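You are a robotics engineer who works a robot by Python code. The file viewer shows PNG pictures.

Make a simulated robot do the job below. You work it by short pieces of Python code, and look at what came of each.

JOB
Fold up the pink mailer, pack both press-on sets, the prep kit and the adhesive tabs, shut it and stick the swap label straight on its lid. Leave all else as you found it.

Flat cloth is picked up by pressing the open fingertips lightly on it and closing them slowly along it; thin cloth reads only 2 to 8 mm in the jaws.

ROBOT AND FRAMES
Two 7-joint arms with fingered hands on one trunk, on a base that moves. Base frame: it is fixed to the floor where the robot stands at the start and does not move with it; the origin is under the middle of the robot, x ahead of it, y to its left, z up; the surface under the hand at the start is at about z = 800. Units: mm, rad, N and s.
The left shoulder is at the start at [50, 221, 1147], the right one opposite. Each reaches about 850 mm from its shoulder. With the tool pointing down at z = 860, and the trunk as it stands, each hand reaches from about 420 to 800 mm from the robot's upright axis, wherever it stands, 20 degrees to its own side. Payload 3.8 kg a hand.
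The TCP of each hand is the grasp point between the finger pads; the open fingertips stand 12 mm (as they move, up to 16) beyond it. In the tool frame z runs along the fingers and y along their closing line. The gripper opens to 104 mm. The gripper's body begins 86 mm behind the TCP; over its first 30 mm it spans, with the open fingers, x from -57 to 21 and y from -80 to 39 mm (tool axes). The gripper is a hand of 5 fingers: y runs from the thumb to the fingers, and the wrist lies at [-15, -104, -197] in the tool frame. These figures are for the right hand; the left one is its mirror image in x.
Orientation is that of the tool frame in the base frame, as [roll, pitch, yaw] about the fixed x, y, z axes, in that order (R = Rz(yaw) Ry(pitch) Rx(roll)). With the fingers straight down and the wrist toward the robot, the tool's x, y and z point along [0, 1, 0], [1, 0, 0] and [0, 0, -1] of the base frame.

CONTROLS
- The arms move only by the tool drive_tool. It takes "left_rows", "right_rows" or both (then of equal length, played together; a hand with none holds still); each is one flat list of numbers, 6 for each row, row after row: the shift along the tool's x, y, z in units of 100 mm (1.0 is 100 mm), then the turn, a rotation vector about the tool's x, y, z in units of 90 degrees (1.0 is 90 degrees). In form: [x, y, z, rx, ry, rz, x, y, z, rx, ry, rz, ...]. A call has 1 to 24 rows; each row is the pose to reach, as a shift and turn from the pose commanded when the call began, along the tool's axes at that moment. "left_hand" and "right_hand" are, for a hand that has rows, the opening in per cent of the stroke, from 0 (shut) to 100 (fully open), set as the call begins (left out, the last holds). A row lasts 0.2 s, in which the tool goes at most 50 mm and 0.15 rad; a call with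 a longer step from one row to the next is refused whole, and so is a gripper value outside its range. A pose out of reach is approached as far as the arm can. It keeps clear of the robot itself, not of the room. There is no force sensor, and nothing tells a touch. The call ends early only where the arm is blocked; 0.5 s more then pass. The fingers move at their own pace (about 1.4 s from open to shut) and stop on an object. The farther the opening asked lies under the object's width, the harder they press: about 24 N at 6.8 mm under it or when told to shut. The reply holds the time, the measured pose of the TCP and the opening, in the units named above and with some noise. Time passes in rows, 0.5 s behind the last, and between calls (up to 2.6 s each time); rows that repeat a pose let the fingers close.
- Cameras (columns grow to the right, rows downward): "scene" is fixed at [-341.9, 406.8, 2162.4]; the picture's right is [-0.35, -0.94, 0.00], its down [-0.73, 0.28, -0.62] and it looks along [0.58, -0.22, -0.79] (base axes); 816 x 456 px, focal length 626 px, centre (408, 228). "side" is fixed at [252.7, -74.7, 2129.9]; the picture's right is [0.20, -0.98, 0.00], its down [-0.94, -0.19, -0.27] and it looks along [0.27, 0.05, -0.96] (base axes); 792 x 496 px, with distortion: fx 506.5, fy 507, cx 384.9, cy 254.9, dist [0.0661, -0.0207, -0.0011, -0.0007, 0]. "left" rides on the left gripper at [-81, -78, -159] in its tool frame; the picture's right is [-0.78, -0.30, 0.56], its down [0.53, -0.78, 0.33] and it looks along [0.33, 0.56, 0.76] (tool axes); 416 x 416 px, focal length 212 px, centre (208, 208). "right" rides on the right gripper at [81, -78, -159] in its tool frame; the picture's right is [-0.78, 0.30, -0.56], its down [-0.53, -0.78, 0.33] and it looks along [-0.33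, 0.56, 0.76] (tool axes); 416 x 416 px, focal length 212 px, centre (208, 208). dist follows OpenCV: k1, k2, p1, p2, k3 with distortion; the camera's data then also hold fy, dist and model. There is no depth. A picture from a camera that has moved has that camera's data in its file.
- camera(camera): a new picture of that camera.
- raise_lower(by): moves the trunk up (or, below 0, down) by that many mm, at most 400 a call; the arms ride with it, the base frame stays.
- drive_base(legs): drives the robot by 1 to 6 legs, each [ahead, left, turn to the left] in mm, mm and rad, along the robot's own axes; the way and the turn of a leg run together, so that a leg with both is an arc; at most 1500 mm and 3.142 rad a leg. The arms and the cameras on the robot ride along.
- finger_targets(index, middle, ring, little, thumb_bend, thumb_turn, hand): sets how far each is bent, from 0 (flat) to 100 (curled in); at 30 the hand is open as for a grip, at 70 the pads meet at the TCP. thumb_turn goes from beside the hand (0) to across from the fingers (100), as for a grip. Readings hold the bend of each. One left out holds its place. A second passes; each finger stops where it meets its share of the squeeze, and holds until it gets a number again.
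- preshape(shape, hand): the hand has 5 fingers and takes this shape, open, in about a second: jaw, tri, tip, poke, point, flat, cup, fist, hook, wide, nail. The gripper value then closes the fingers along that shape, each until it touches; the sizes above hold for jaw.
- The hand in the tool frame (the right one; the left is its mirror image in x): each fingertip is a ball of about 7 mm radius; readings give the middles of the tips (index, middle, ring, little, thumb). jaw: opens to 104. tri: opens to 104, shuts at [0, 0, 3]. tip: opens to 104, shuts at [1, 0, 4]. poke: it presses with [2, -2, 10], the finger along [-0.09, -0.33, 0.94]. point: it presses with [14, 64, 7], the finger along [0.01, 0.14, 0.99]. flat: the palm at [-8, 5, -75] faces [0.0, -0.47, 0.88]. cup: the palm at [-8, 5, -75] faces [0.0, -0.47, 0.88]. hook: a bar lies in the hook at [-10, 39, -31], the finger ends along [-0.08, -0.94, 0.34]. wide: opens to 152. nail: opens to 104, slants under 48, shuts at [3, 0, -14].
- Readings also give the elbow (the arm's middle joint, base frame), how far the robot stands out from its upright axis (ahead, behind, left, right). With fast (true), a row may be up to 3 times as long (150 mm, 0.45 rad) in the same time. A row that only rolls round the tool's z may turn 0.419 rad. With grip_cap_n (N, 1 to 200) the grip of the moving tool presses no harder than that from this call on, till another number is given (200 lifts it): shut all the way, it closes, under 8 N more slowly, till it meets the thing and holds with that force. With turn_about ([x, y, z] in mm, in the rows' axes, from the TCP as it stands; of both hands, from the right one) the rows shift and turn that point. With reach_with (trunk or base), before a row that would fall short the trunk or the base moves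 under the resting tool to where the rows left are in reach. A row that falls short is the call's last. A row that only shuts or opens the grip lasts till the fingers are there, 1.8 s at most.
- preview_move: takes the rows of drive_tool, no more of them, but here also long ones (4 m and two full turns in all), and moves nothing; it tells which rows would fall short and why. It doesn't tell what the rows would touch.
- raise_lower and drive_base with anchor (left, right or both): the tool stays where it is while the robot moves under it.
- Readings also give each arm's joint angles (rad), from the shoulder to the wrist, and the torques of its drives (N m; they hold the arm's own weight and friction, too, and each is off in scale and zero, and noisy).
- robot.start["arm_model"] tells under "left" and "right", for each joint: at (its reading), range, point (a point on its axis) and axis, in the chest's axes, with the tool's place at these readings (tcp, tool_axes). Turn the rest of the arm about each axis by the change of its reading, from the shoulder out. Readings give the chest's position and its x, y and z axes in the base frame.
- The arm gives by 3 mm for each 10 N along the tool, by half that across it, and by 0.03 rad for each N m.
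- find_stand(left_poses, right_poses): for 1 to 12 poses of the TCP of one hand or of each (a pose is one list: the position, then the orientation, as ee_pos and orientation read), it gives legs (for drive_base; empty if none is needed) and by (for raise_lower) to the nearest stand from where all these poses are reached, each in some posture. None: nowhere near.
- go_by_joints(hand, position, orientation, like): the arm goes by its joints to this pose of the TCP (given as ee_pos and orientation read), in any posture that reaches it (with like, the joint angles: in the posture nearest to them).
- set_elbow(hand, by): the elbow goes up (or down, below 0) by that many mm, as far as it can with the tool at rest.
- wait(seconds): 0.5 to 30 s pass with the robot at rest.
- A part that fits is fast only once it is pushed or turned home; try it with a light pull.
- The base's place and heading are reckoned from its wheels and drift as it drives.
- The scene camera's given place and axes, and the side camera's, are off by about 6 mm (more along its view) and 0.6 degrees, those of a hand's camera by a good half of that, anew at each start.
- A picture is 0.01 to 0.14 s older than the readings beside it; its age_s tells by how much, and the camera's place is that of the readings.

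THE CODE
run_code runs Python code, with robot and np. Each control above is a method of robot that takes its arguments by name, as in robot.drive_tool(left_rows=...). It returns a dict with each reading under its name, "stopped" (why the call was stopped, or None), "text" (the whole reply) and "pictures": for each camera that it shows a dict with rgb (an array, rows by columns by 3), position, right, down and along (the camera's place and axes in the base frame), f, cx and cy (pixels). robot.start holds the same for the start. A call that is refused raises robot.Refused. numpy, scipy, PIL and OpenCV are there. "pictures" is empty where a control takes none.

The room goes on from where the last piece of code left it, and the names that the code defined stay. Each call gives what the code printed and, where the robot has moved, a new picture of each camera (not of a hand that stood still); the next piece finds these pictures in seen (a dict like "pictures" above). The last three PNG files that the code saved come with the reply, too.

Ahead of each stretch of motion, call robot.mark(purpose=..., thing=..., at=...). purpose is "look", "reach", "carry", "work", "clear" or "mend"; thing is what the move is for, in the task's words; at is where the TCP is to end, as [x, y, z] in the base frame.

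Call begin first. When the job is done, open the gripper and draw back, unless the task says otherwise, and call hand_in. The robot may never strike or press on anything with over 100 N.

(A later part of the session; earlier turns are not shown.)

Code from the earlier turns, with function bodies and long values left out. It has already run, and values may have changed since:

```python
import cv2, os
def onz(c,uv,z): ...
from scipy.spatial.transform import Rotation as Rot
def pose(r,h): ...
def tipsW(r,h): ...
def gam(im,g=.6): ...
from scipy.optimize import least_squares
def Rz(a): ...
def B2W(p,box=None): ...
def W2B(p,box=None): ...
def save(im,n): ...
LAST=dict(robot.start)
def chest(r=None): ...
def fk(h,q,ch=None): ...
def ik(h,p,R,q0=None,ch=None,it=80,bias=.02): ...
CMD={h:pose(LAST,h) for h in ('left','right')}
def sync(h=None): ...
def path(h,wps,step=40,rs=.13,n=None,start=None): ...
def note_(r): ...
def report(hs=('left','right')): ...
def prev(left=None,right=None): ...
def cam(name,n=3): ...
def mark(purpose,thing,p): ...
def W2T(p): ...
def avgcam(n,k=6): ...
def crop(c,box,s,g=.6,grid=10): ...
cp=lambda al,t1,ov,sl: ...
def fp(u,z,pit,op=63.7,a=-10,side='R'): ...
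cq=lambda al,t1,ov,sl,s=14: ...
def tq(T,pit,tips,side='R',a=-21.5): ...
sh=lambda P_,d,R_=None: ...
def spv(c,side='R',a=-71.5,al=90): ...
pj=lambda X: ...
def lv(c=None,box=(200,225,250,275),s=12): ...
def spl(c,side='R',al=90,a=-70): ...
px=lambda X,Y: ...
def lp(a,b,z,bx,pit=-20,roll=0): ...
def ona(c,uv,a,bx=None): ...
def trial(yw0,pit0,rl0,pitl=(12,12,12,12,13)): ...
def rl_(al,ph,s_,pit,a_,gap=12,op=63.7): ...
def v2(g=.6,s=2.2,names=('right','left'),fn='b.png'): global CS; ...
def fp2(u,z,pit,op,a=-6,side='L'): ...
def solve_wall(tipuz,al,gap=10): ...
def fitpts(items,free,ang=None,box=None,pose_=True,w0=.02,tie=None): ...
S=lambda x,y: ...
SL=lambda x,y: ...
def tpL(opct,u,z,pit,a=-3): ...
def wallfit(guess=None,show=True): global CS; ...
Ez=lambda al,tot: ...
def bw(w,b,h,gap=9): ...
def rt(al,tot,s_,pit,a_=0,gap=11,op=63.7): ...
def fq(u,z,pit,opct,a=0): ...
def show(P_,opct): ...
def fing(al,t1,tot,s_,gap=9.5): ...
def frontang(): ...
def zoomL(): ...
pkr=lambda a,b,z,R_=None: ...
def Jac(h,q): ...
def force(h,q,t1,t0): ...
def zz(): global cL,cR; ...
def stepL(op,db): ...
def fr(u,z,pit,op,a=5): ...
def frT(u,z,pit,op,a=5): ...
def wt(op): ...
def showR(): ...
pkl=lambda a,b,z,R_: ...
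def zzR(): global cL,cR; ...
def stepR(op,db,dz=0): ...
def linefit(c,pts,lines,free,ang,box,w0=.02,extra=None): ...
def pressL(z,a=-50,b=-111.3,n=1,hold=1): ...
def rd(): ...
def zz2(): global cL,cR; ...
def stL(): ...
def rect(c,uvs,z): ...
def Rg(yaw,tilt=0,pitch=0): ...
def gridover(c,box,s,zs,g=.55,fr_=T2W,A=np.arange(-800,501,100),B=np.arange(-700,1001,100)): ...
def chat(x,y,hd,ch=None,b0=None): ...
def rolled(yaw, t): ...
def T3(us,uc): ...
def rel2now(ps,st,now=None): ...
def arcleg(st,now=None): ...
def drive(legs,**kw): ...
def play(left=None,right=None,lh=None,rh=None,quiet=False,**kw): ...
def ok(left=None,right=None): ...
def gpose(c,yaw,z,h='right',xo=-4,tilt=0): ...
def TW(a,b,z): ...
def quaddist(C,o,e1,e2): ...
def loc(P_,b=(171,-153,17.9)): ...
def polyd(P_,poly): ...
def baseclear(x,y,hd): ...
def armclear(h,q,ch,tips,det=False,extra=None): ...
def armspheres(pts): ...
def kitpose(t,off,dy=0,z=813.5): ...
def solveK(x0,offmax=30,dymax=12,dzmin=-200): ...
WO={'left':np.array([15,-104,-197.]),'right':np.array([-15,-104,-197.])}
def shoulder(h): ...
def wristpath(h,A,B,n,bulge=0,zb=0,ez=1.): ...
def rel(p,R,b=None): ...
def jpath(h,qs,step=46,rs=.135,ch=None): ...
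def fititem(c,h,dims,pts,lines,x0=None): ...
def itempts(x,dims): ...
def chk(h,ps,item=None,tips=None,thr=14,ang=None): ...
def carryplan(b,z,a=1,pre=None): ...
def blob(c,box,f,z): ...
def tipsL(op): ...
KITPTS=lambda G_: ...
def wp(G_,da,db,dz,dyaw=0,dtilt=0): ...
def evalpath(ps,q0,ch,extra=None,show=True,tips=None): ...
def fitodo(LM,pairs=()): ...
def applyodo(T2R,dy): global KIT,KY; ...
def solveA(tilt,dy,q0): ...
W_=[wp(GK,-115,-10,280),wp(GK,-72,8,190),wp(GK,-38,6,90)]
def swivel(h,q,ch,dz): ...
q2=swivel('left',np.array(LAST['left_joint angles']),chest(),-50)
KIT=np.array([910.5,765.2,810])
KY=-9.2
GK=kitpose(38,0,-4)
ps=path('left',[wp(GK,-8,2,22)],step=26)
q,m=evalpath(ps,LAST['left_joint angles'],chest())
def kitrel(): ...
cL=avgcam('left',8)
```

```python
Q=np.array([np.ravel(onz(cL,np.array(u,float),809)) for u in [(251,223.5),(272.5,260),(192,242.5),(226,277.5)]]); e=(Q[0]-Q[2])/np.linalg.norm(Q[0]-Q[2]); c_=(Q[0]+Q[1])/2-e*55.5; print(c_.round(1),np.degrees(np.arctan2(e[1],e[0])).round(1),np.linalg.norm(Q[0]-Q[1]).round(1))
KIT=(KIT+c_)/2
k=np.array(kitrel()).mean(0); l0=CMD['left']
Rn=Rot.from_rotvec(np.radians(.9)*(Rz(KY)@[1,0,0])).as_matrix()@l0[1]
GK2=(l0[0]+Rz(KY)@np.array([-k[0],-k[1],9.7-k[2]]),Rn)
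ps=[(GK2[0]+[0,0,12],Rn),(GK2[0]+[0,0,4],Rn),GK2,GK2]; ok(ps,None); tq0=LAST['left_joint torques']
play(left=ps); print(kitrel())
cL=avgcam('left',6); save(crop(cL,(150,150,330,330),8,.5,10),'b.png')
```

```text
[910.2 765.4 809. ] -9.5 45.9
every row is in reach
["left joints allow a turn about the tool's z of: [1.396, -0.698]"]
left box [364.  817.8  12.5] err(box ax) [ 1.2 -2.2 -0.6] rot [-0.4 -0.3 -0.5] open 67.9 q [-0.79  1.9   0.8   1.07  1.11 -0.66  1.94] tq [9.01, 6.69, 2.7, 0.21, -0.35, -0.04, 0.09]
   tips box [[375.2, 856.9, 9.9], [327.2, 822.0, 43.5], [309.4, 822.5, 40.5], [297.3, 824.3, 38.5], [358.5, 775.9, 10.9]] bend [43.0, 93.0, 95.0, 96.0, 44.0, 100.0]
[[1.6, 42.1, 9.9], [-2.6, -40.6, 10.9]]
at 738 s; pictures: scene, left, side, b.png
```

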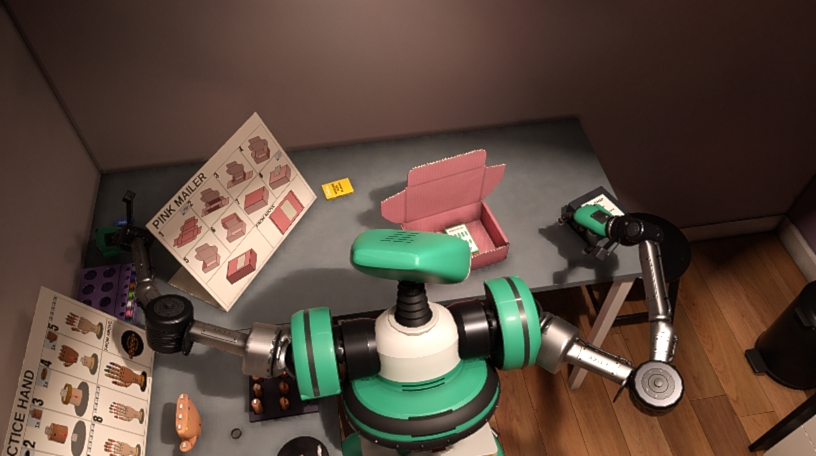

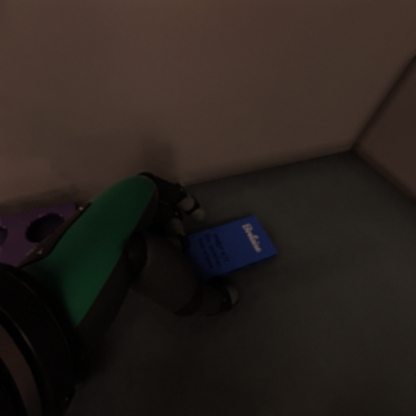

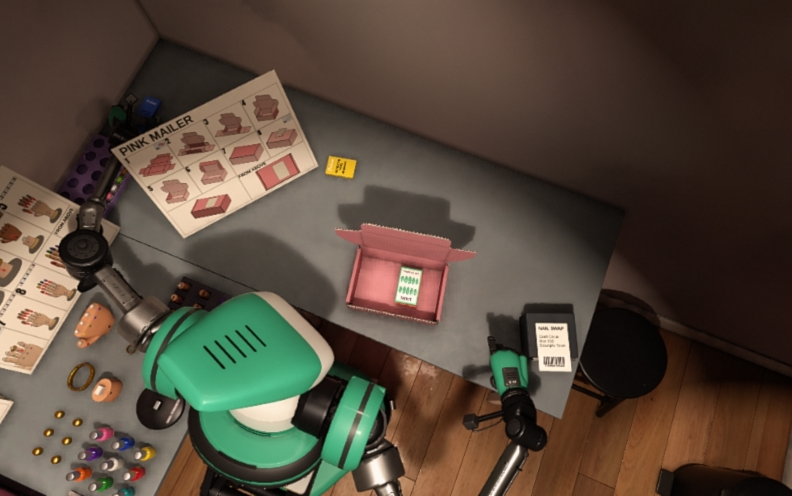

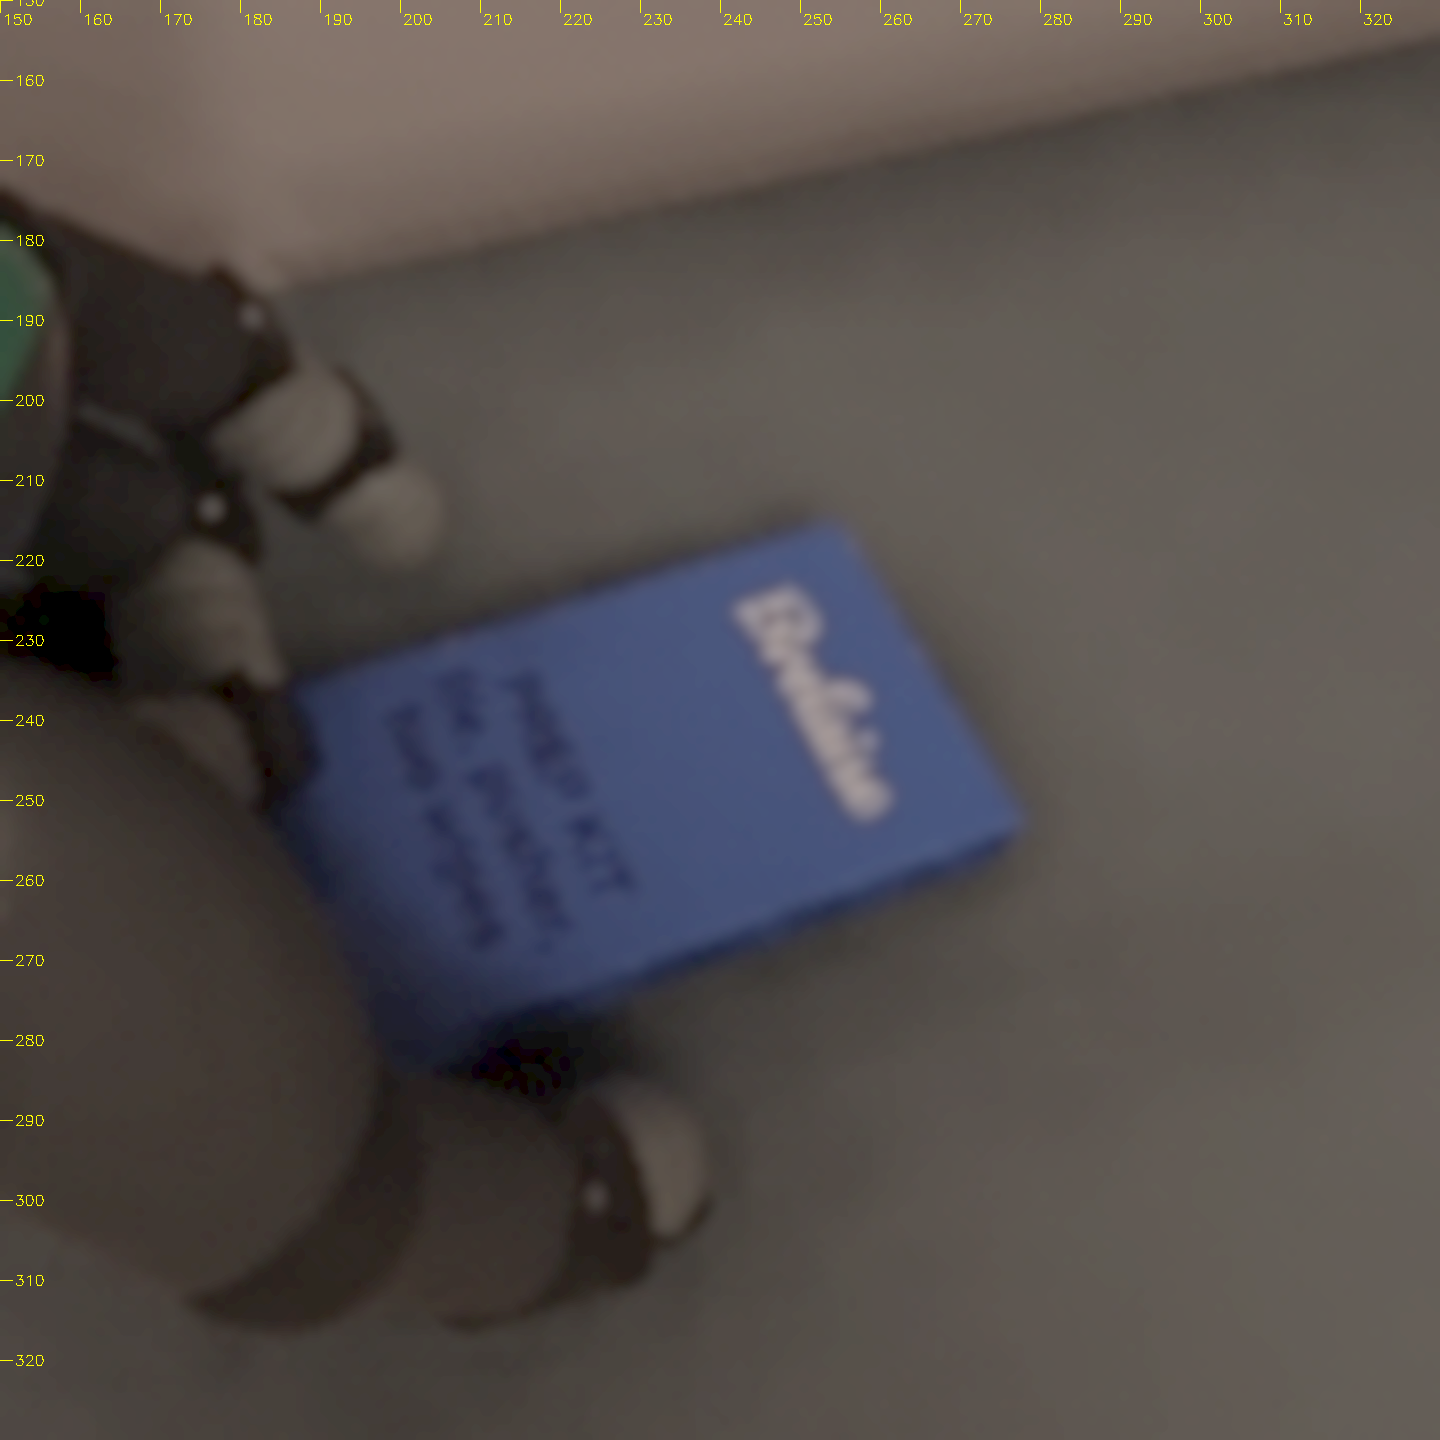

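```python
play(left=[GK2]*4,lh=0,grip_cap_n=8); print(kitrel(),LAST['left_fingertips'])
mark('carry','prep kit',B2W(np.array([6,-28,38.])))
play(left=[wp(GK2,0,0,5),wp(GK2,-3,1,15),wp(GK2,-10,3,32)]); print(kitrel(),LAST['left_fingertips'])
cL=avgcam('left',6); save(crop(cL,(150,150,330,330),8,.5,10),'b.png')
```

```text
["left joints allow a turn about the tool's z of: [1.396, -0.698]"]
left box [366.1 817.1  13.7] err(box ax) [ 3.3 -2.9  0.6] rot [-0.1 -0.4 -0.3] open 40.5 q [-0.79  1.91  0.79  1.07  1.1  -0.66  1.94] tq [8.13, 6.26, 2.77, -0.67, -0.45, -0.39, 0.09]
   tips box [[374.8, 840.7, 9.9], [329.2, 821.0, 44.7], [311.5, 821.6, 41.6], [299.4, 823.3, 39.6], [362.1, 784.3, 12.0]] bend [55.0, 93.0, 95.0, 96.0, 51.0, 99.0]
[[3.6, 26.0, 9.9], [-0.3, -31.7, 12.0]] [[0.1, 24.9, 5.2], [9.6, -4.0, -47.2], [25.1, -7.5, -55.6], [35.9, -8.6, -61.6], [-2.0, -32.9, 3.1]]
["left joints allow a turn about the tool's z of: [0.698, -0.698]"]
left box [356.2 822.3  43.2] err(box ax) [ 2.7 -2.4 -1.9] rot [-0.  -0.2 -0.3] open 38.9 q [-0.69  1.86  0.8   1.12  1.1  -0.74  1.87] tq [10.67, 8.58, 5.24, -0.47, -0.51, 0.54, 0.15]
   tips box [[363.7, 844.1, 40.2], [315.9, 827.3, 81.0], [298.6, 829.4, 76.7], [286.0, 830.8, 73.3], [352.5, 790.8, 40.2]] bend [57.0, 98.0, 100.0, 100.0, 52.0, 100.0]
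[[-7.8, 27.6, 40.2], [-10.8, -26.7, 40.2]] [[0.2, 22.8, 4.1], [8.4, -3.6, -54.7], [24.6, -5.6, -62.1], [36.6, -7.1, -67.2], [-1.2, -31.6, 4.1]]
at 741 s; pictures: scene, left, side, b.png
```

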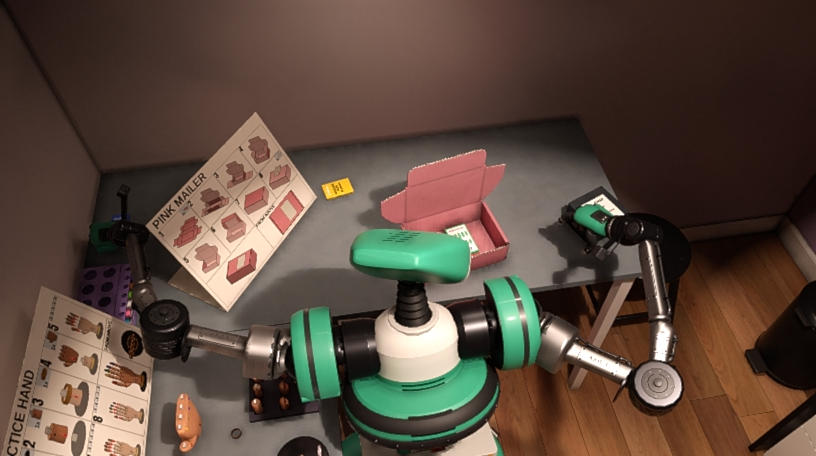

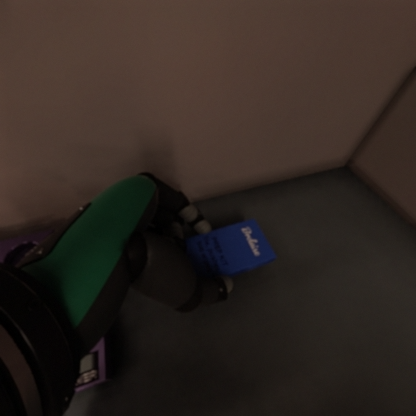

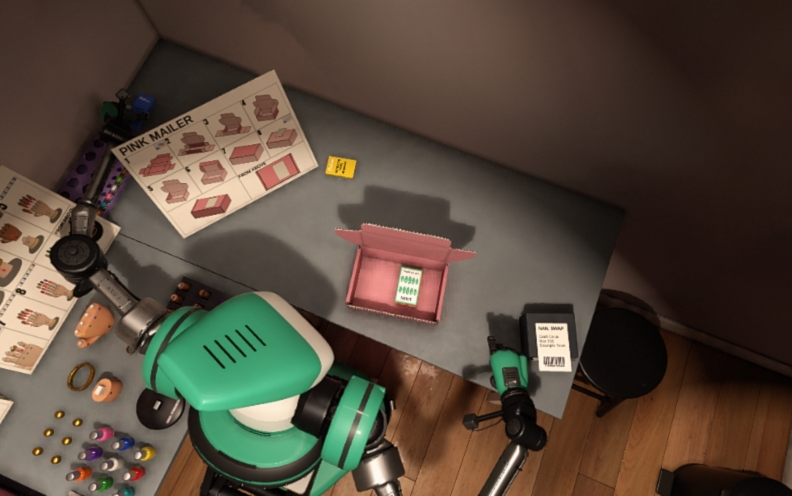

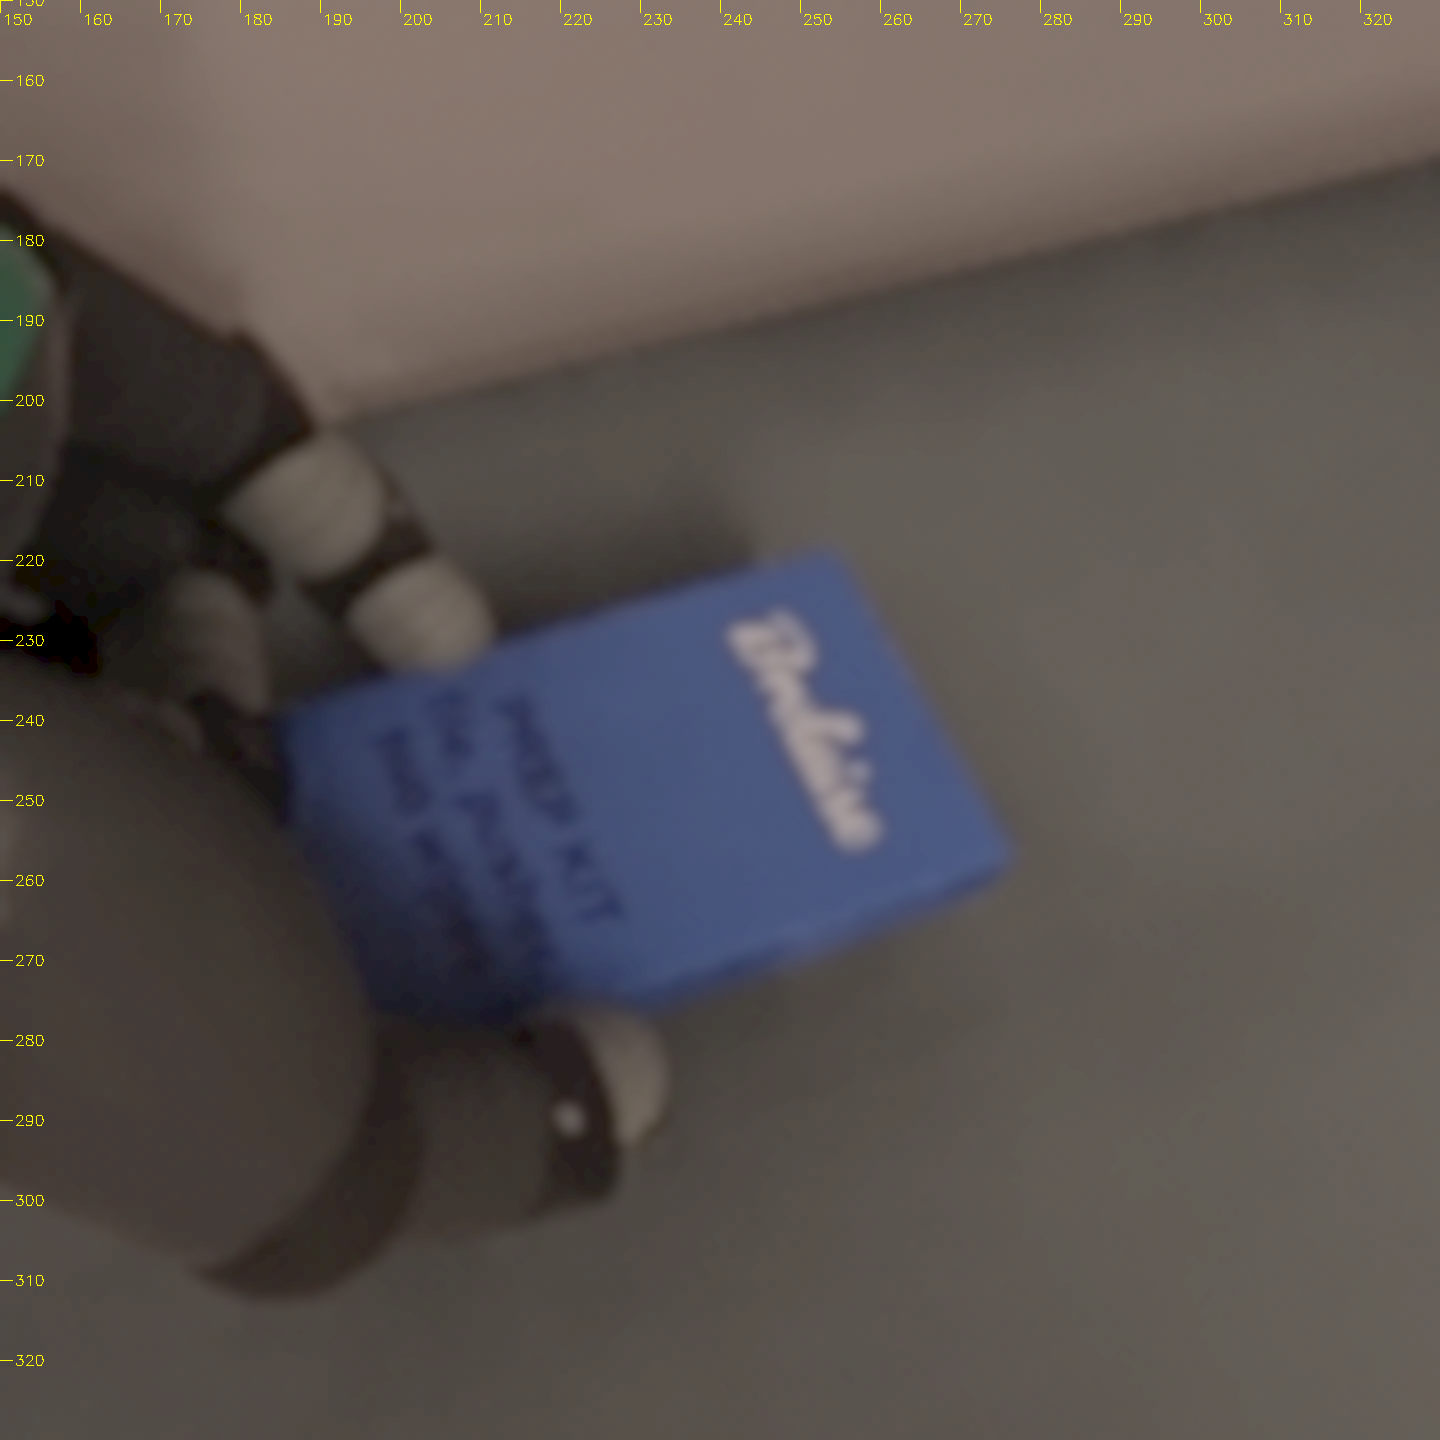

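```python
p_,R_=pose(LAST,'left'); tc=tipsW(LAST,'left')[[0,4]].mean(0)
KP=(np.array([tc+[0,0,-4]+Rz(KY)@np.array([a*55,b*23,c*6]) for a in(-1,-.5,0,.5,1) for b in(-1,1) for c in(-1,1)])-p_)@R_
W_=[wp(GK2,-42,9,92),wp(GK2,-82,10,200)]
ps=path('left',W_,step=36); q,m=evalpath(ps,LAST['left_joint angles'],chest(),KP); assert m>20; ok(ps,None)
play(left=ps); print(W2T(np.array(LAST['left_elbow'])),LAST['left_fingertips'])
r=note_(robot.raise_lower(by=130)); sync(); print(r['stopped'],LAST['chest position'],W2T(np.array(LAST['left_elbow']))); report(); print(LAST['left_fingertips'])
```

```text
[185. 904.  72.] 0 [-0.58  1.78  0.82  1.19  1.07 -0.84  1.8 ] el [-264.  699.  230.] {'card': (33, 60), 'wallL': (31, 8), 'tray': (32, 70)}
[171. 907.  99.] 0 [-0.5   1.72  0.85  1.23  1.05 -0.92  1.73] el [-279.  703.  227.] {'card': (27, 66), 'wallL': (28, 8), 'tray': (53, 70)}
[160. 908. 127.] 0 [-0.43  1.69  0.89  1.26  1.04 -0.99  1.66] el [-288.  705.  225.] {'card': (21, 66), 'wallL': (27, 8)}
[149. 908. 156.] 0 [-0.37  1.67  0.92  1.27  1.03 -1.07  1.61] el [-293.  706.  226.] {'card': (28, 66), 'wallL': (27, 8)}
[138. 908. 184.] 0 [-0.31  1.67  0.96  1.27  1.03 -1.14  1.55] el [-296.  706.  228.] {'card': (46, 66), 'wallL': (27, 8)}
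[128. 909. 213.] 0 [-0.27  1.68  1.    1.26  1.04 -1.21  1.5 ] el [-297.  706.  233.] {'wallL': (27, 8)}
every row is in reach
["left joints allow a turn about the tool's z of: [1.745, -0.873]"]
left box [289.2 843.4 213.4] err(box ax) [ 5.3 -1.1  0.2] rot [-0.  -0.2 -0.4] open 39.7 q [-0.24  1.7   0.95  1.24  1.06 -1.18  1.5 ] tq [7.76, 14.6, 4.52, 1.13, -0.63, 0.64, 0.36]
   tips box [[296.0, 866.1, 210.0], [248.2, 849.3, 252.1], [230.7, 850.2, 247.5], [218.4, 851.6, 244.2], [285.4, 811.8, 210.4]] bend [57.0, 99.0, 100.0, 100.0, 53.0, 100.0]
[-293.36928756  701.89760016  240.3       ] [[1.1, 23.7, 3.9], [8.5, -2.9, -55.9], [24.9, -6.1, -63.0], [36.6, -7.5, -68.0], [-1.2, -31.6, 4.1]]
None [145.3, 199.1, 1153.7] [-308.02301898  681.50647083  442.4       ]
left box [287.  841.9 339.9] err(box ax) [0. 0. 0.] rot [0. 0. 0.] open 39.0 q [-0.42  1.96  0.53  1.05  1.36 -0.92  1.59] tq [10.66, 13.63, 5.13, -0.86, -0.63, 0.54, 0.26]
   tips box [[294.9, 865.0, 336.7], [245.8, 846.2, 378.0], [228.5, 848.6, 374.1], [216.3, 850.1, 370.8], [283.3, 810.4, 336.9]] bend [57.0, 98.0, 100.0, 100.0, 52.0, 100.0]
right box [-145.7 -251.5  261.4] err(box ax) [0. 0. 0.] rot [0. 0. 0.] open 78.6 q [ 1.65  2.25 -1.3   2.15  2.22 -0.95 -0.64] tq [0.35, 1.43, 8.91, -0.86, 0.6, 0.6, -0.03]
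   tips box [[-102.3, -239.7, 269.7], [-159.4, -264.1, 305.8], [-159.2, -281.6, 313.3], [-159.8, -292.8, 318.6], [-187.7, -263.4, 246.9]] bend [40.0, 93.0, 95.0, 96.0, 41.0, 99.0]
[[0.2, 24.2, 4.4], [8.8, -4.5, -55.4], [24.9, -6.1, -63.0], [36.6, -7.5, -68.0], [-1.2, -31.6, 4.1]]
at 745 s; pictures: scene, right, left, side
```

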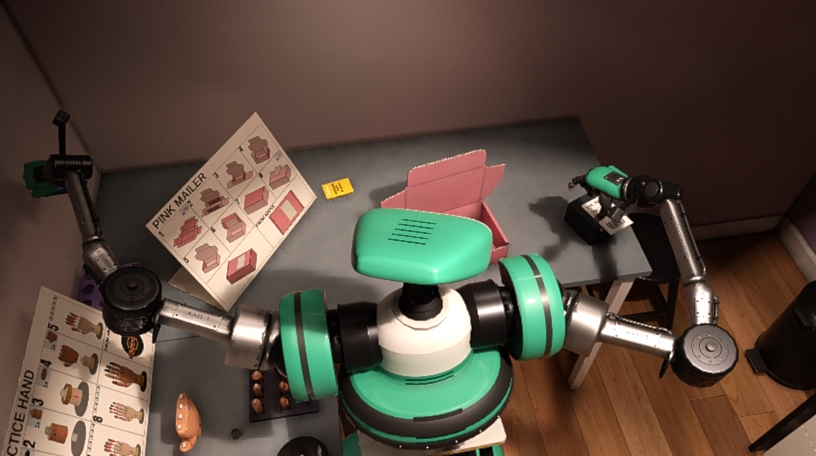

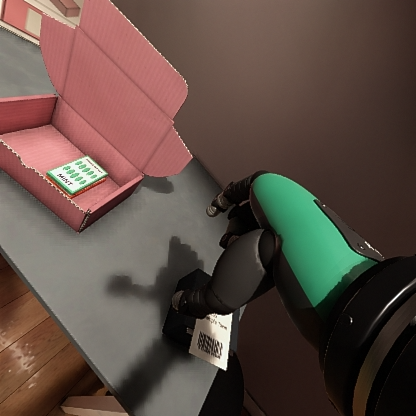

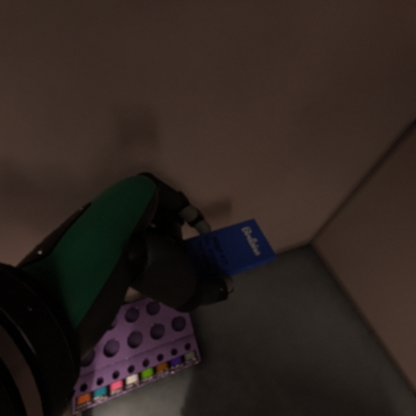

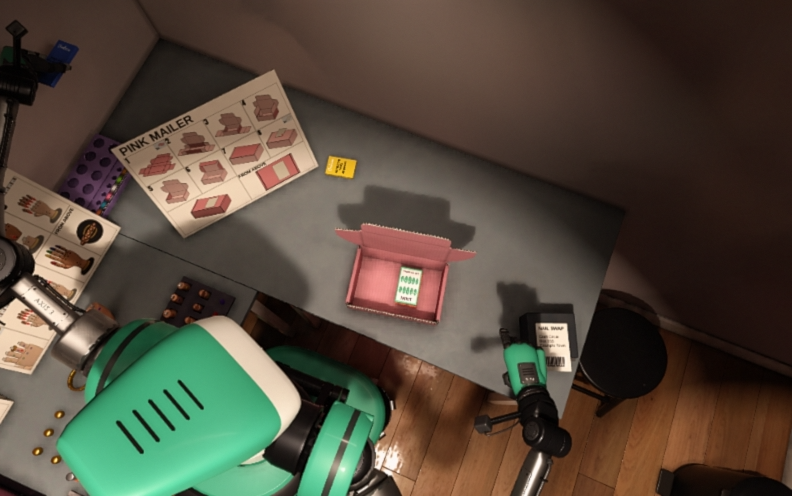

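```python
import inspect
CS={c:cam(c) for c in ('side','scene','right','left')}
save(gam(cv2.resize(CS['scene']['rgb'],None,fx=2,fy=2,interpolation=cv2.INTER_CUBIC),.8),'a.png')
save(gam(cv2.resize(CS['side']['rgb'],None,fx=2,fy=2,interpolation=cv2.INTER_CUBIC),.8),'b.png')
save(np.hstack([gam(cv2.resize(CS[c]['rgb'],None,fx=2,fy=2,interpolation=cv2.INTER_CUBIC),.7) for c in ('left','right')]),'c.png')
```

```text
at 745 s; pictures: a.png, b.png, c.png
```

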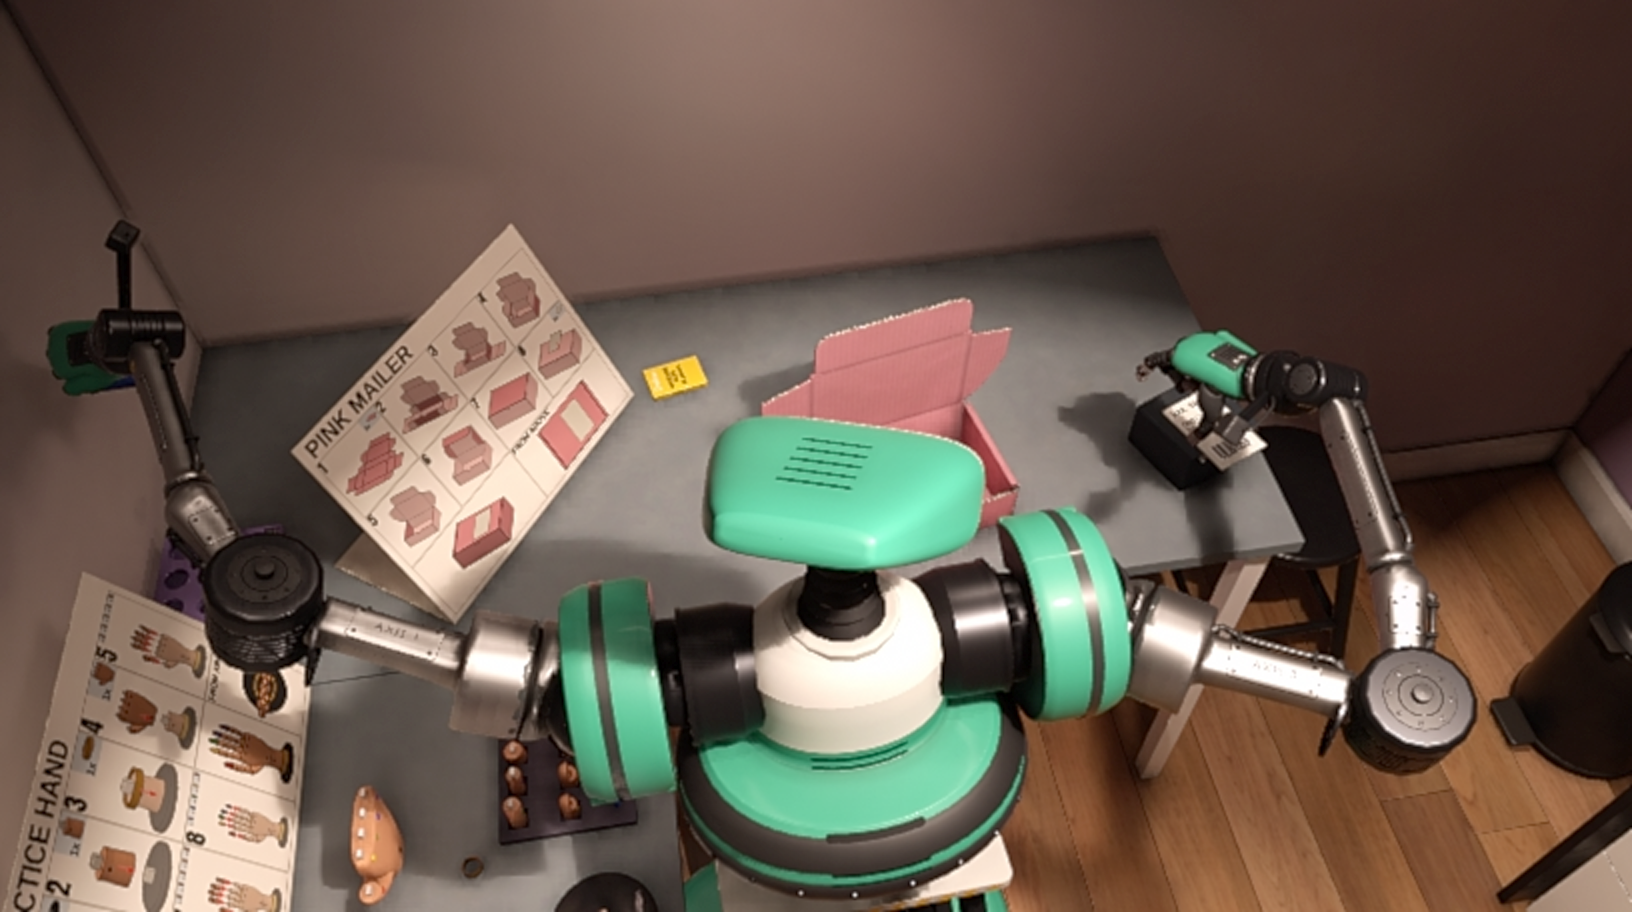

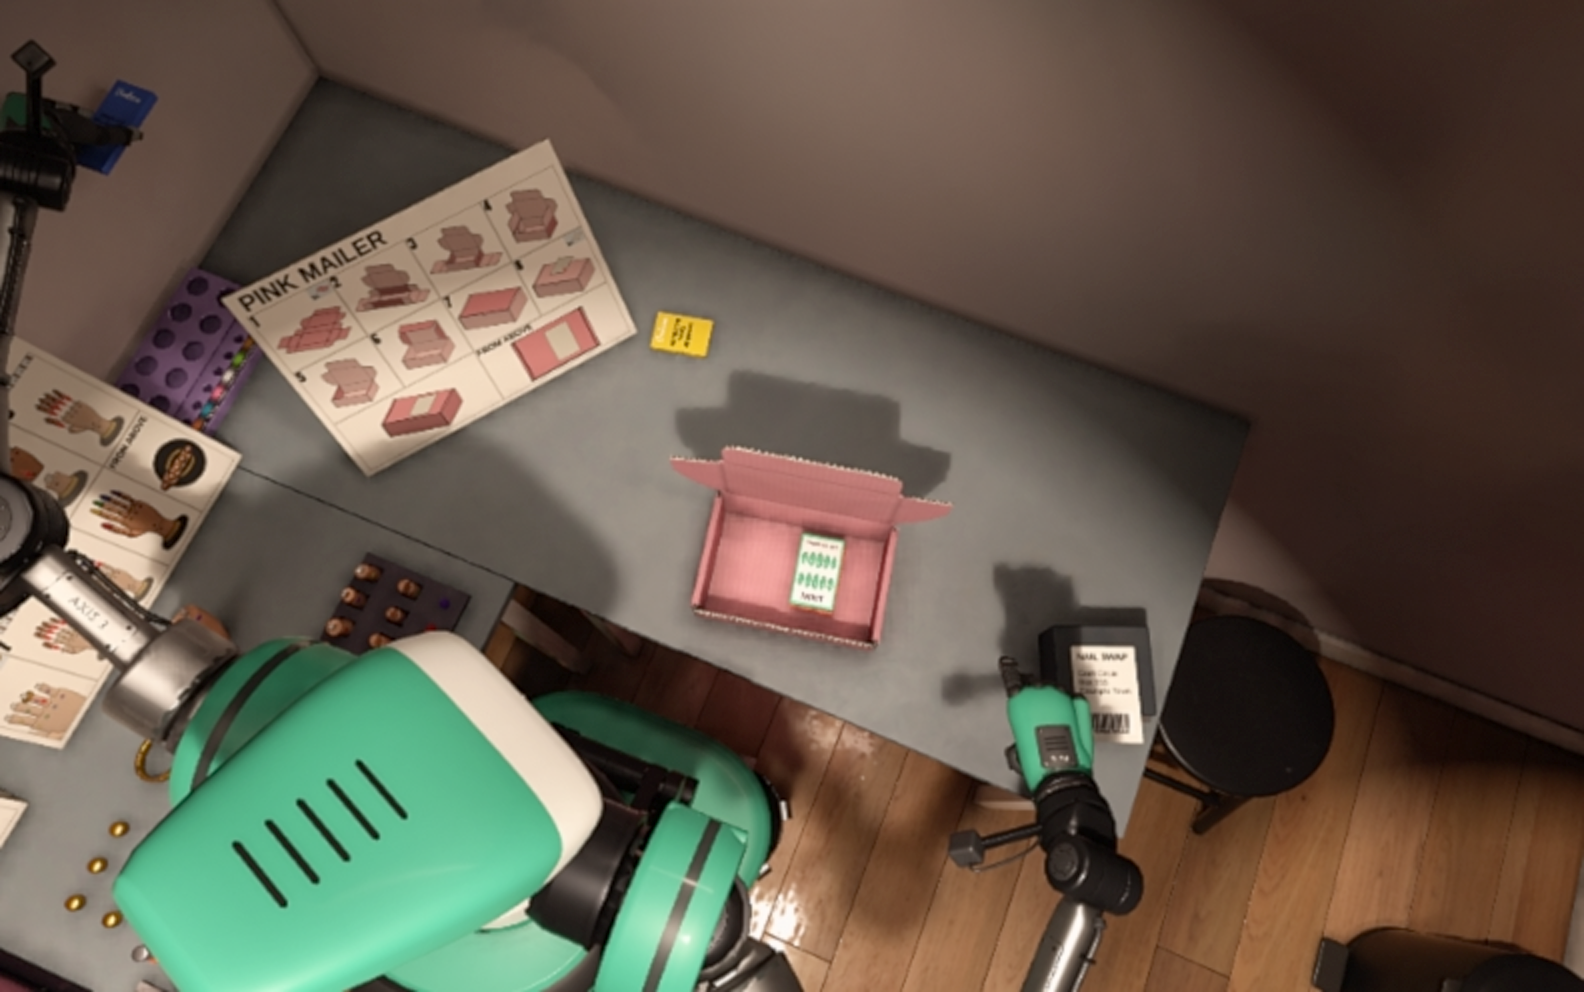

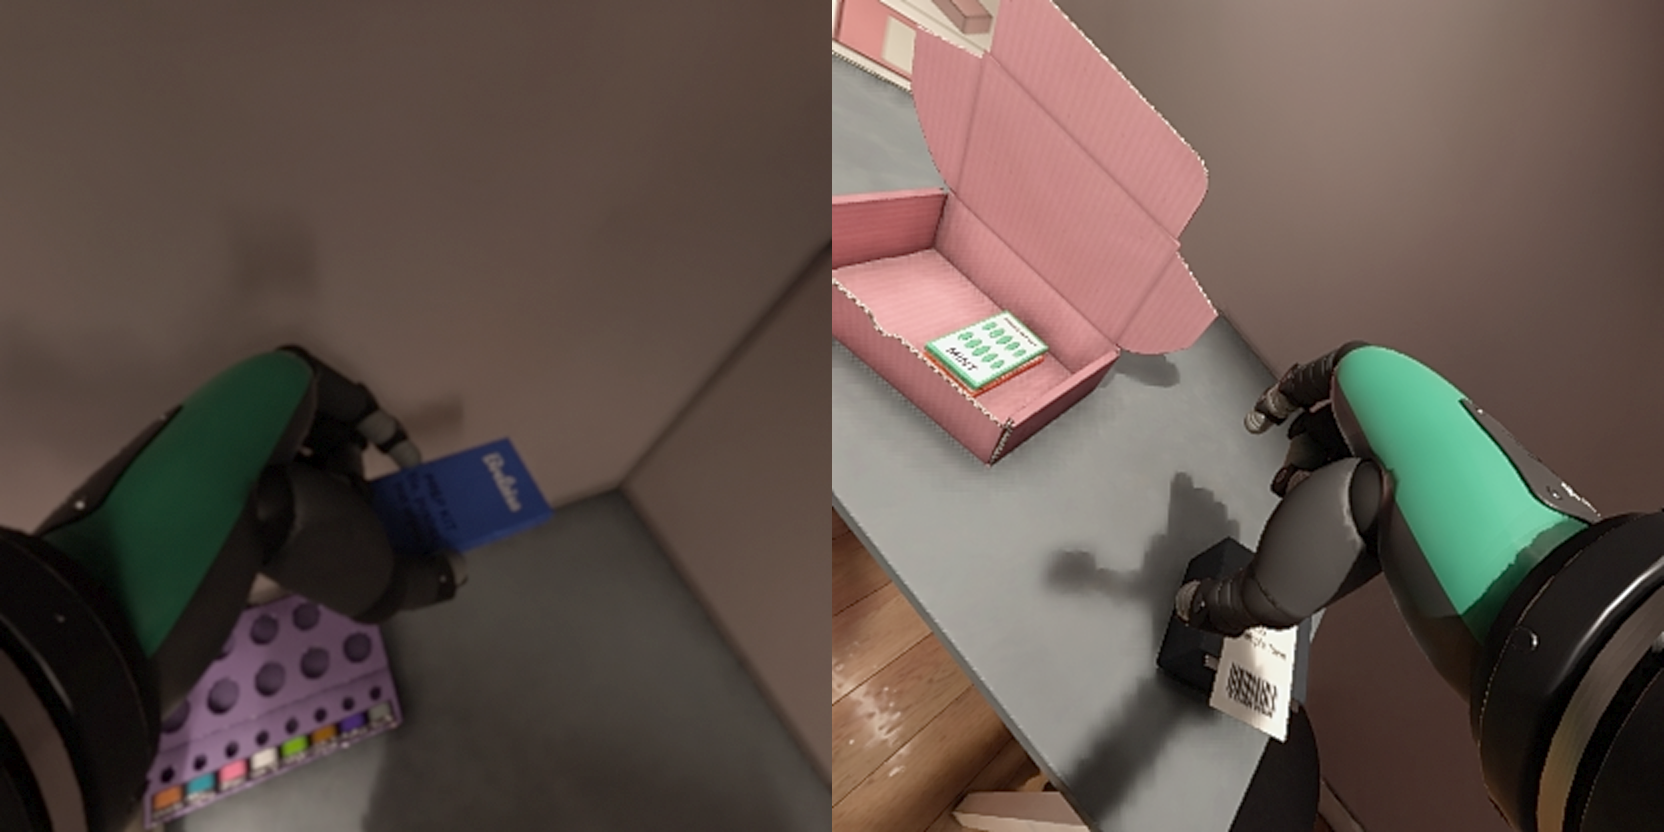

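```python
p0,R0=CMD['left']; q0=np.array(LAST['left_joint angles']); print(LAST['left_fingertips'])
kc=KP.mean(0); ax=(KP[16:20].mean(0)-KP[0:4].mean(0)); ax/=np.linalg.norm(ax); print(kc,R0@kc,R0@ax, np.degrees(np.arctan2((R0@ax)[1],(R0@ax)[0])), (KP@R0.T)[:,2].round(1))
def kpose(xyz,dy): return (np.array(xyz,float),Rz(dy)@R0)
dyE=-75
RE=Rz(dyE)@R0
low=(KP@RE.T)[:,2].min(); print(low)
c=B2W([6,-28,0]); pe=np.r_[c[:2]-(RE@kc)[:2],798+24-low+1]
print(pe,W2B(pe))
W=[kpose((815,600,1142),-10),kpose((770,400,1140),-28),kpose((660,190,1120),-52),kpose((560,40,1040),-70),(pe+[-4,14,110],RE),(pe+[0,0,45],RE)]
ps=path('left',W,step=45); print(len(ps))
tipsK=np.array(LAST['left_fingertips'])
q,m=evalpath(ps+[(pe,RE)],q0,chest(),KP,tips=tipsK)
chk('left',ps+[(pe,RE)],KP,thr=25)
```

```text
[[0.2, 24.2, 4.4], [8.8, -4.5, -55.4], [24.9, -6.1, -63.0], [36.6, -7.5, -68.0], [-1.2, -31.6, 4.1]]
[ 1.97138296 -4.46476338  7.24453048] [ 1.81605096 -4.9214803  -6.98460273] [ 0.98725595 -0.15912622 -0.00212975] -9.1562032645248 [-12.8  -0.8 -12.9  -0.9 -12.9  -0.9 -13.   -1.  -13.   -1.  -13.   -1.
 -13.   -1.  -13.1  -1.1 -13.1  -1.1 -13.1  -1.1]
-13.13376389876078
[546.03918489 -72.0233497  836.1337639 ] [ 10.25716978 -24.93478959  38.1337639 ]
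24
[136. 864. 341.] 0 [-0.32  1.92  0.5   1.24  1.26 -0.99  1.7 ] el [-322.  688.  439.] {}
[141. 821. 342.] 0 [-0.27  1.9   0.49  1.37  1.21 -1.04  1.77] el [-328.  690.  439.] {}
[145. 778. 343.] 0 [-0.24  1.91  0.5   1.49  1.18 -1.08  1.85] el [-330.  689.  442.] {}
[150. 735. 344.] 0 [-0.24  1.93  0.51  1.58  1.17 -1.1   1.92] el [-328.  686.  448.] {}
[151. 692. 344.] 0 [-0.24  1.95  0.52  1.67  1.17 -1.12  1.97] el [-326.  684.  453.] {}
[150. 649. 343.] 0 [-0.23  1.96  0.53  1.76  1.18 -1.13  2.  ] el [-325.  682.  458.] {}
[148. 606. 343.] 0 [-0.24  2.    0.56  1.83  1.19 -1.12  2.04] el [-321.  678.  466.] {}
[147. 562. 343.] 0 [-0.26  2.04  0.59  1.89  1.21 -1.11  2.08] el [-315.  671.  476.] {}
[145. 519. 342.] 0 [-0.28  2.1   0.62  1.94  1.24 -1.09  2.12] el [-306.  662.  488.] {}
[135. 478. 339.] 0 [-0.29  2.13  0.65  2.    1.24 -1.08  2.16] el [-302.  656.  495.] {}
[123. 436. 336.] 0 [-0.3   2.17  0.68  2.07  1.25 -1.06  2.2 ] el [-298.  650.  503.] {}
[110. 395. 332.] 0 [-0.32  2.21  0.72  2.12  1.26 -1.04  2.24] el [-291.  640.  512.] {}
[ 98. 354. 328.] 0 [-0.34  2.27  0.77  2.16  1.27 -1.01  2.28] el [-282.  628.  522.] {}
[ 85. 313. 325.] 0 [-0.36  2.34  0.82  2.18  1.28 -0.98  2.32] el [-271.  613.  532.] {}
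[ 72. 273. 317.] 0 [-0.4   2.41  0.87  2.2   1.27 -0.95  2.37] el [-259.  596.  541.] {}
[ 57. 237. 300.] 0 [-0.44  2.49  0.9   2.23  1.22 -0.93  2.46] el [-244.  578.  546.] {}
[ 41. 200. 282.] 3 [-0.52  2.55  0.96  2.24  1.15 -0.93  2.52] el [-225.  563.  542.] {}
[ 26. 164. 265.] 17 [-0.67  2.55  1.09  2.24  1.06 -1.    2.55] el [-198.  561.  516.] {}
[ 10. 128. 247.] 37 [-0.86  2.55  1.22  2.23  0.97 -1.09  2.53] el [-172.  560.  480.] {}
[  6.  95. 221.] 71 [-1.09  2.55  1.34  2.19  0.84 -1.2   2.5 ] el [-149.  559.  431.] {}
[  6.  63. 191.] 125 [-1.13  2.55  1.33  2.15  0.75 -1.22  2.53] el [-146.  559.  419.] {}
[  7.  32. 162.] 179 [-1.13  2.55  1.28  2.11  0.67 -1.2   2.6 ] el [-145.  560.  418.] {}
[  9.  13. 125.] 223 [-1.13  2.55  1.22  2.09  0.58 -1.19  2.68] el [-145.  560.  416.] {}
[13.  4. 83.] 261 [-1.13  2.55  1.14  2.07  0.48 -1.19  2.77] el [-145.  561.  414.] {}
[13.  4. 38.] 293 [-1.13  2.55  1.06  2.06  0.37 -1.2   2.87] el [-145.  562.  412.] {}
16 [ 73. 163. 282.] {} {'tuck': 1}
17 [ 51. 130. 265.] {'tuck': (20.9, 18)} {'tuck': 7}
18 [ 29.  97. 247.] {'lid': (23.6, 18), 'tuck': (4.8, 19)} {'lid': 20, 'tuck': 10}
19 [ 19.  65. 221.] {'lid': (19.2, 18), 'tuck': (4.0, 0)} {'lid': 23, 'tuck': 23}
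20 [ 14.  34. 191.] {'lid': (13.6, 8), 'tuck': (8.9, 0), 'flL': (15.0, 8)} {}
21 [  9.   3. 162.] {'lid': (15.2, 0), 'tuck': (14.8, 0)} {}
22 [  8. -16. 125.] {'lid': (17.5, 0)} {}
23 [ 10. -25.  83.] {'lid': (17.5, 0)} {}
24 [ 10. -25.  38.] {'back': (22.0, 8), 'lid': (20.3, 0)} {'base': 23}
at 745 s; pictures: none, as the robot has not moved
```

```python
print([j['range'] for j in robot.start['arm_model']['left']['joints']] if 'joints' in robot.start['arm_model']['left'] else robot.start['arm_model']['left'])
print(shoulder('left'),WO['left'])
for dyE in (-60,-70,-80,-90):
    RE=Rz(dyE)@R0; c=B2W([0,-28,0]); pe=np.r_[c[:2]-(RE@kc)[:2],836]
    print(dyE,[round(np.linalg.norm(pe+[0,0,dz]+RE@WO['left']-shoulder('left'))) for dz in (0,100,200)])
```

```text
{'at': [1.83277, 0.2412, -1.39469, 1.43396, -2.07956, 1.53764, -1.98601], 'range': [[-1.15192, 2.96706], [-0.40143, 2.56563], [-2.56563, 2.56563], [0.03491, 2.51327], [-2.86234, 2.86234], [-2.00713, 2.00713], [-3.00197, 3.00197]], 'point': [[39.7, 152.2, 0.2], [39.7, 221.2, 0.2], [121.9, 242.1, 22.3], [319.0, 262.7, 80.5], [378.1, 177.6, 114.5], [446.7, -26.4, 173.0], [485.7, -26.4, 134.2]], 'axis': [[0.0, -1.0, 0.0001], [-0.2593, 0.0001, 0.9658], [-0.9379, -0.2388, -0.2517], [0.2957, -0.1702, -0.94], [-0.308, 0.9145, -0.2624], [0.6457, 0.4035, 0.6482], [-0.7085, 0.0001, 0.7057]], 'slides': [False, False, False, False, False, False, False], 'tcp': [578.0, -41.4, -7.5], 'tool_axes': [[0.0001, 1.0, -0.0001], [0.99, -0.0001, 0.1411], [0.1411, -0.0001, -0.99]]}
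[ 223.89436807  409.57460271 1148.28178511] [  15. -104. -197.]
-60 [454, 427, 423]
-70 [443, 416, 412]
-80 [440, 412, 408]
-90 [443, 415, 411]
at 745 s; pictures: none, as the robot has not moved
```

```python
dyE=-72
RE=Rz(dyE)@R0; c=B2W([-2,-28,0]); pe=np.r_[c[:2]-(RE@kc)[:2],836.0]
W=[kpose((805,620,1142),-8),kpose((735,430,1140),-25),kpose((610,250,1110),-48),kpose((535,90,1050),-64),(pe+[-12,30,130],RE),(pe+[0,0,45],RE)]
ps=path('left',W,step=45); print(len(ps))
def evalb(ps,q0,ch,extra=None,tips=None,bias=.02,h='left'):
    q=np.array(q0)
    for p in ps:
        q,e,er,pts=ik(h,*p,q0=q,ch=ch,it=14,bias=bias); d=armclear(h,q,ch,tips,True,extra)
        print(W2T(p[0]).round(0),round(e),q.round(2),'el',W2T(pts[3]).round(0),{k:v for k,v in d.items() if v[0]<55})
    return q
q=evalb(ps+[(pe,RE)],q0,chest(),KP,tipsK)
chk('left',ps+[(pe,RE)],KP,thr=25)
t=prev(ps,None)
```

```text
23
[133. 862. 341.] 0 [-0.29  1.91  0.49  1.26  1.24 -1.    1.71] el [-325.  689.  438.] {}
[135. 817. 342.] 0 [-0.23  1.88  0.47  1.41  1.18 -1.06  1.79] el [-334.  692.  436.] {}
[137. 772. 343.] 0 [-0.19  1.88  0.47  1.54  1.15 -1.11  1.87] el [-337.  692.  438.] {}
[138. 727. 344.] 0 [-0.17  1.89  0.47  1.65  1.14 -1.15  1.94] el [-337.  691.  442.] {}
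[130. 683. 344.] 0 [-0.13  1.88  0.48  1.77  1.13 -1.19  1.97] el [-342.  692.  440.] {}
[123. 639. 343.] 0 [-0.11  1.88  0.49  1.88  1.14 -1.21  2.01] el [-344.  692.  442.] {}
[115. 595. 343.] 0 [-0.11  1.9   0.51  1.97  1.15 -1.22  2.06] el [-343.  690.  448.] {}
[108. 550. 342.] 0 [-0.13  1.94  0.54  2.05  1.18 -1.21  2.11] el [-339.  685.  459.] {}
[ 94. 508. 338.] 0 [-0.13  1.96  0.56  2.14  1.19 -1.21  2.15] el [-337.  682.  464.] {}
[ 76. 468. 332.] 0 [-0.13  1.97  0.59  2.23  1.2  -1.2   2.18] el [-337.  680.  468.] {}
[ 58. 427. 326.] 0 [-0.15  2.    0.63  2.31  1.22 -1.18  2.23] el [-333.  676.  476.] {}
[ 40. 387. 320.] 0 [-0.18  2.05  0.69  2.38  1.23 -1.15  2.28] el [-325.  668.  487.] {}
[ 22. 346. 314.] 0 [-0.22  2.12  0.76  2.43  1.24 -1.12  2.34] el [-315.  657.  501.] {}
[  9. 305. 302.] 0 [-0.3   2.21  0.85  2.46  1.22 -1.1   2.44] el [-294.  639.  515.] {}
[ -2. 264. 288.] 0 [-0.41  2.31  0.94  2.47  1.17 -1.09  2.53] el [-266.  617.  524.] {}
[-12. 223. 273.] 0 [-0.54  2.42  1.05  2.45  1.11 -1.11  2.61] el [-234.  593.  524.] {}
[-23. 182. 259.] 0 [-0.67  2.53  1.15  2.42  1.05 -1.16  2.65] el [-201.  566.  516.] {}
[-26. 142. 240.] 25 [-0.91  2.55  1.29  2.36  0.94 -1.26  2.63] el [-166.  559.  471.] {}
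[-21. 105. 216.] 70 [-1.13  2.55  1.38  2.29  0.81 -1.35  2.58] el [-146.  559.  421.] {}
[-17.  67. 191.] 130 [-1.13  2.55  1.35  2.22  0.74 -1.33  2.62] el [-146.  559.  420.] {}
[-12.  30. 167.] 187 [-1.13  2.55  1.3   2.16  0.69 -1.31  2.66] el [-145.  559.  418.] {}
[ -4.  17. 125.] 227 [-1.13  2.55  1.22  2.13  0.59 -1.29  2.75] el [-145.  560.  416.] {}
[ 5.  3. 83.] 272 [-1.13  2.55  1.15  2.1   0.5  -1.28  2.83] el [-145.  561.  414.] {}
[ 5.  3. 38.] 304 [-1.13  2.55  1.06  2.09  0.39 -1.29  2.92] el [-145.  562.  412.] {}
23 [  2. -25.  38.] {'base': (24.9, 18)} {'base': 23, 'inR': 24}
left hand would fall short: row 18, 19, 20, 21, 22, 23 (row 18: joint 1, 2 at its end (1 is at the shoulder); short by 5.0 mm and 0.0 rad; another posture of the arm reaches the last pose; with reach_with the robot looks for a place from which the rows are in reach)
at 745 s; pictures: scene, side
```

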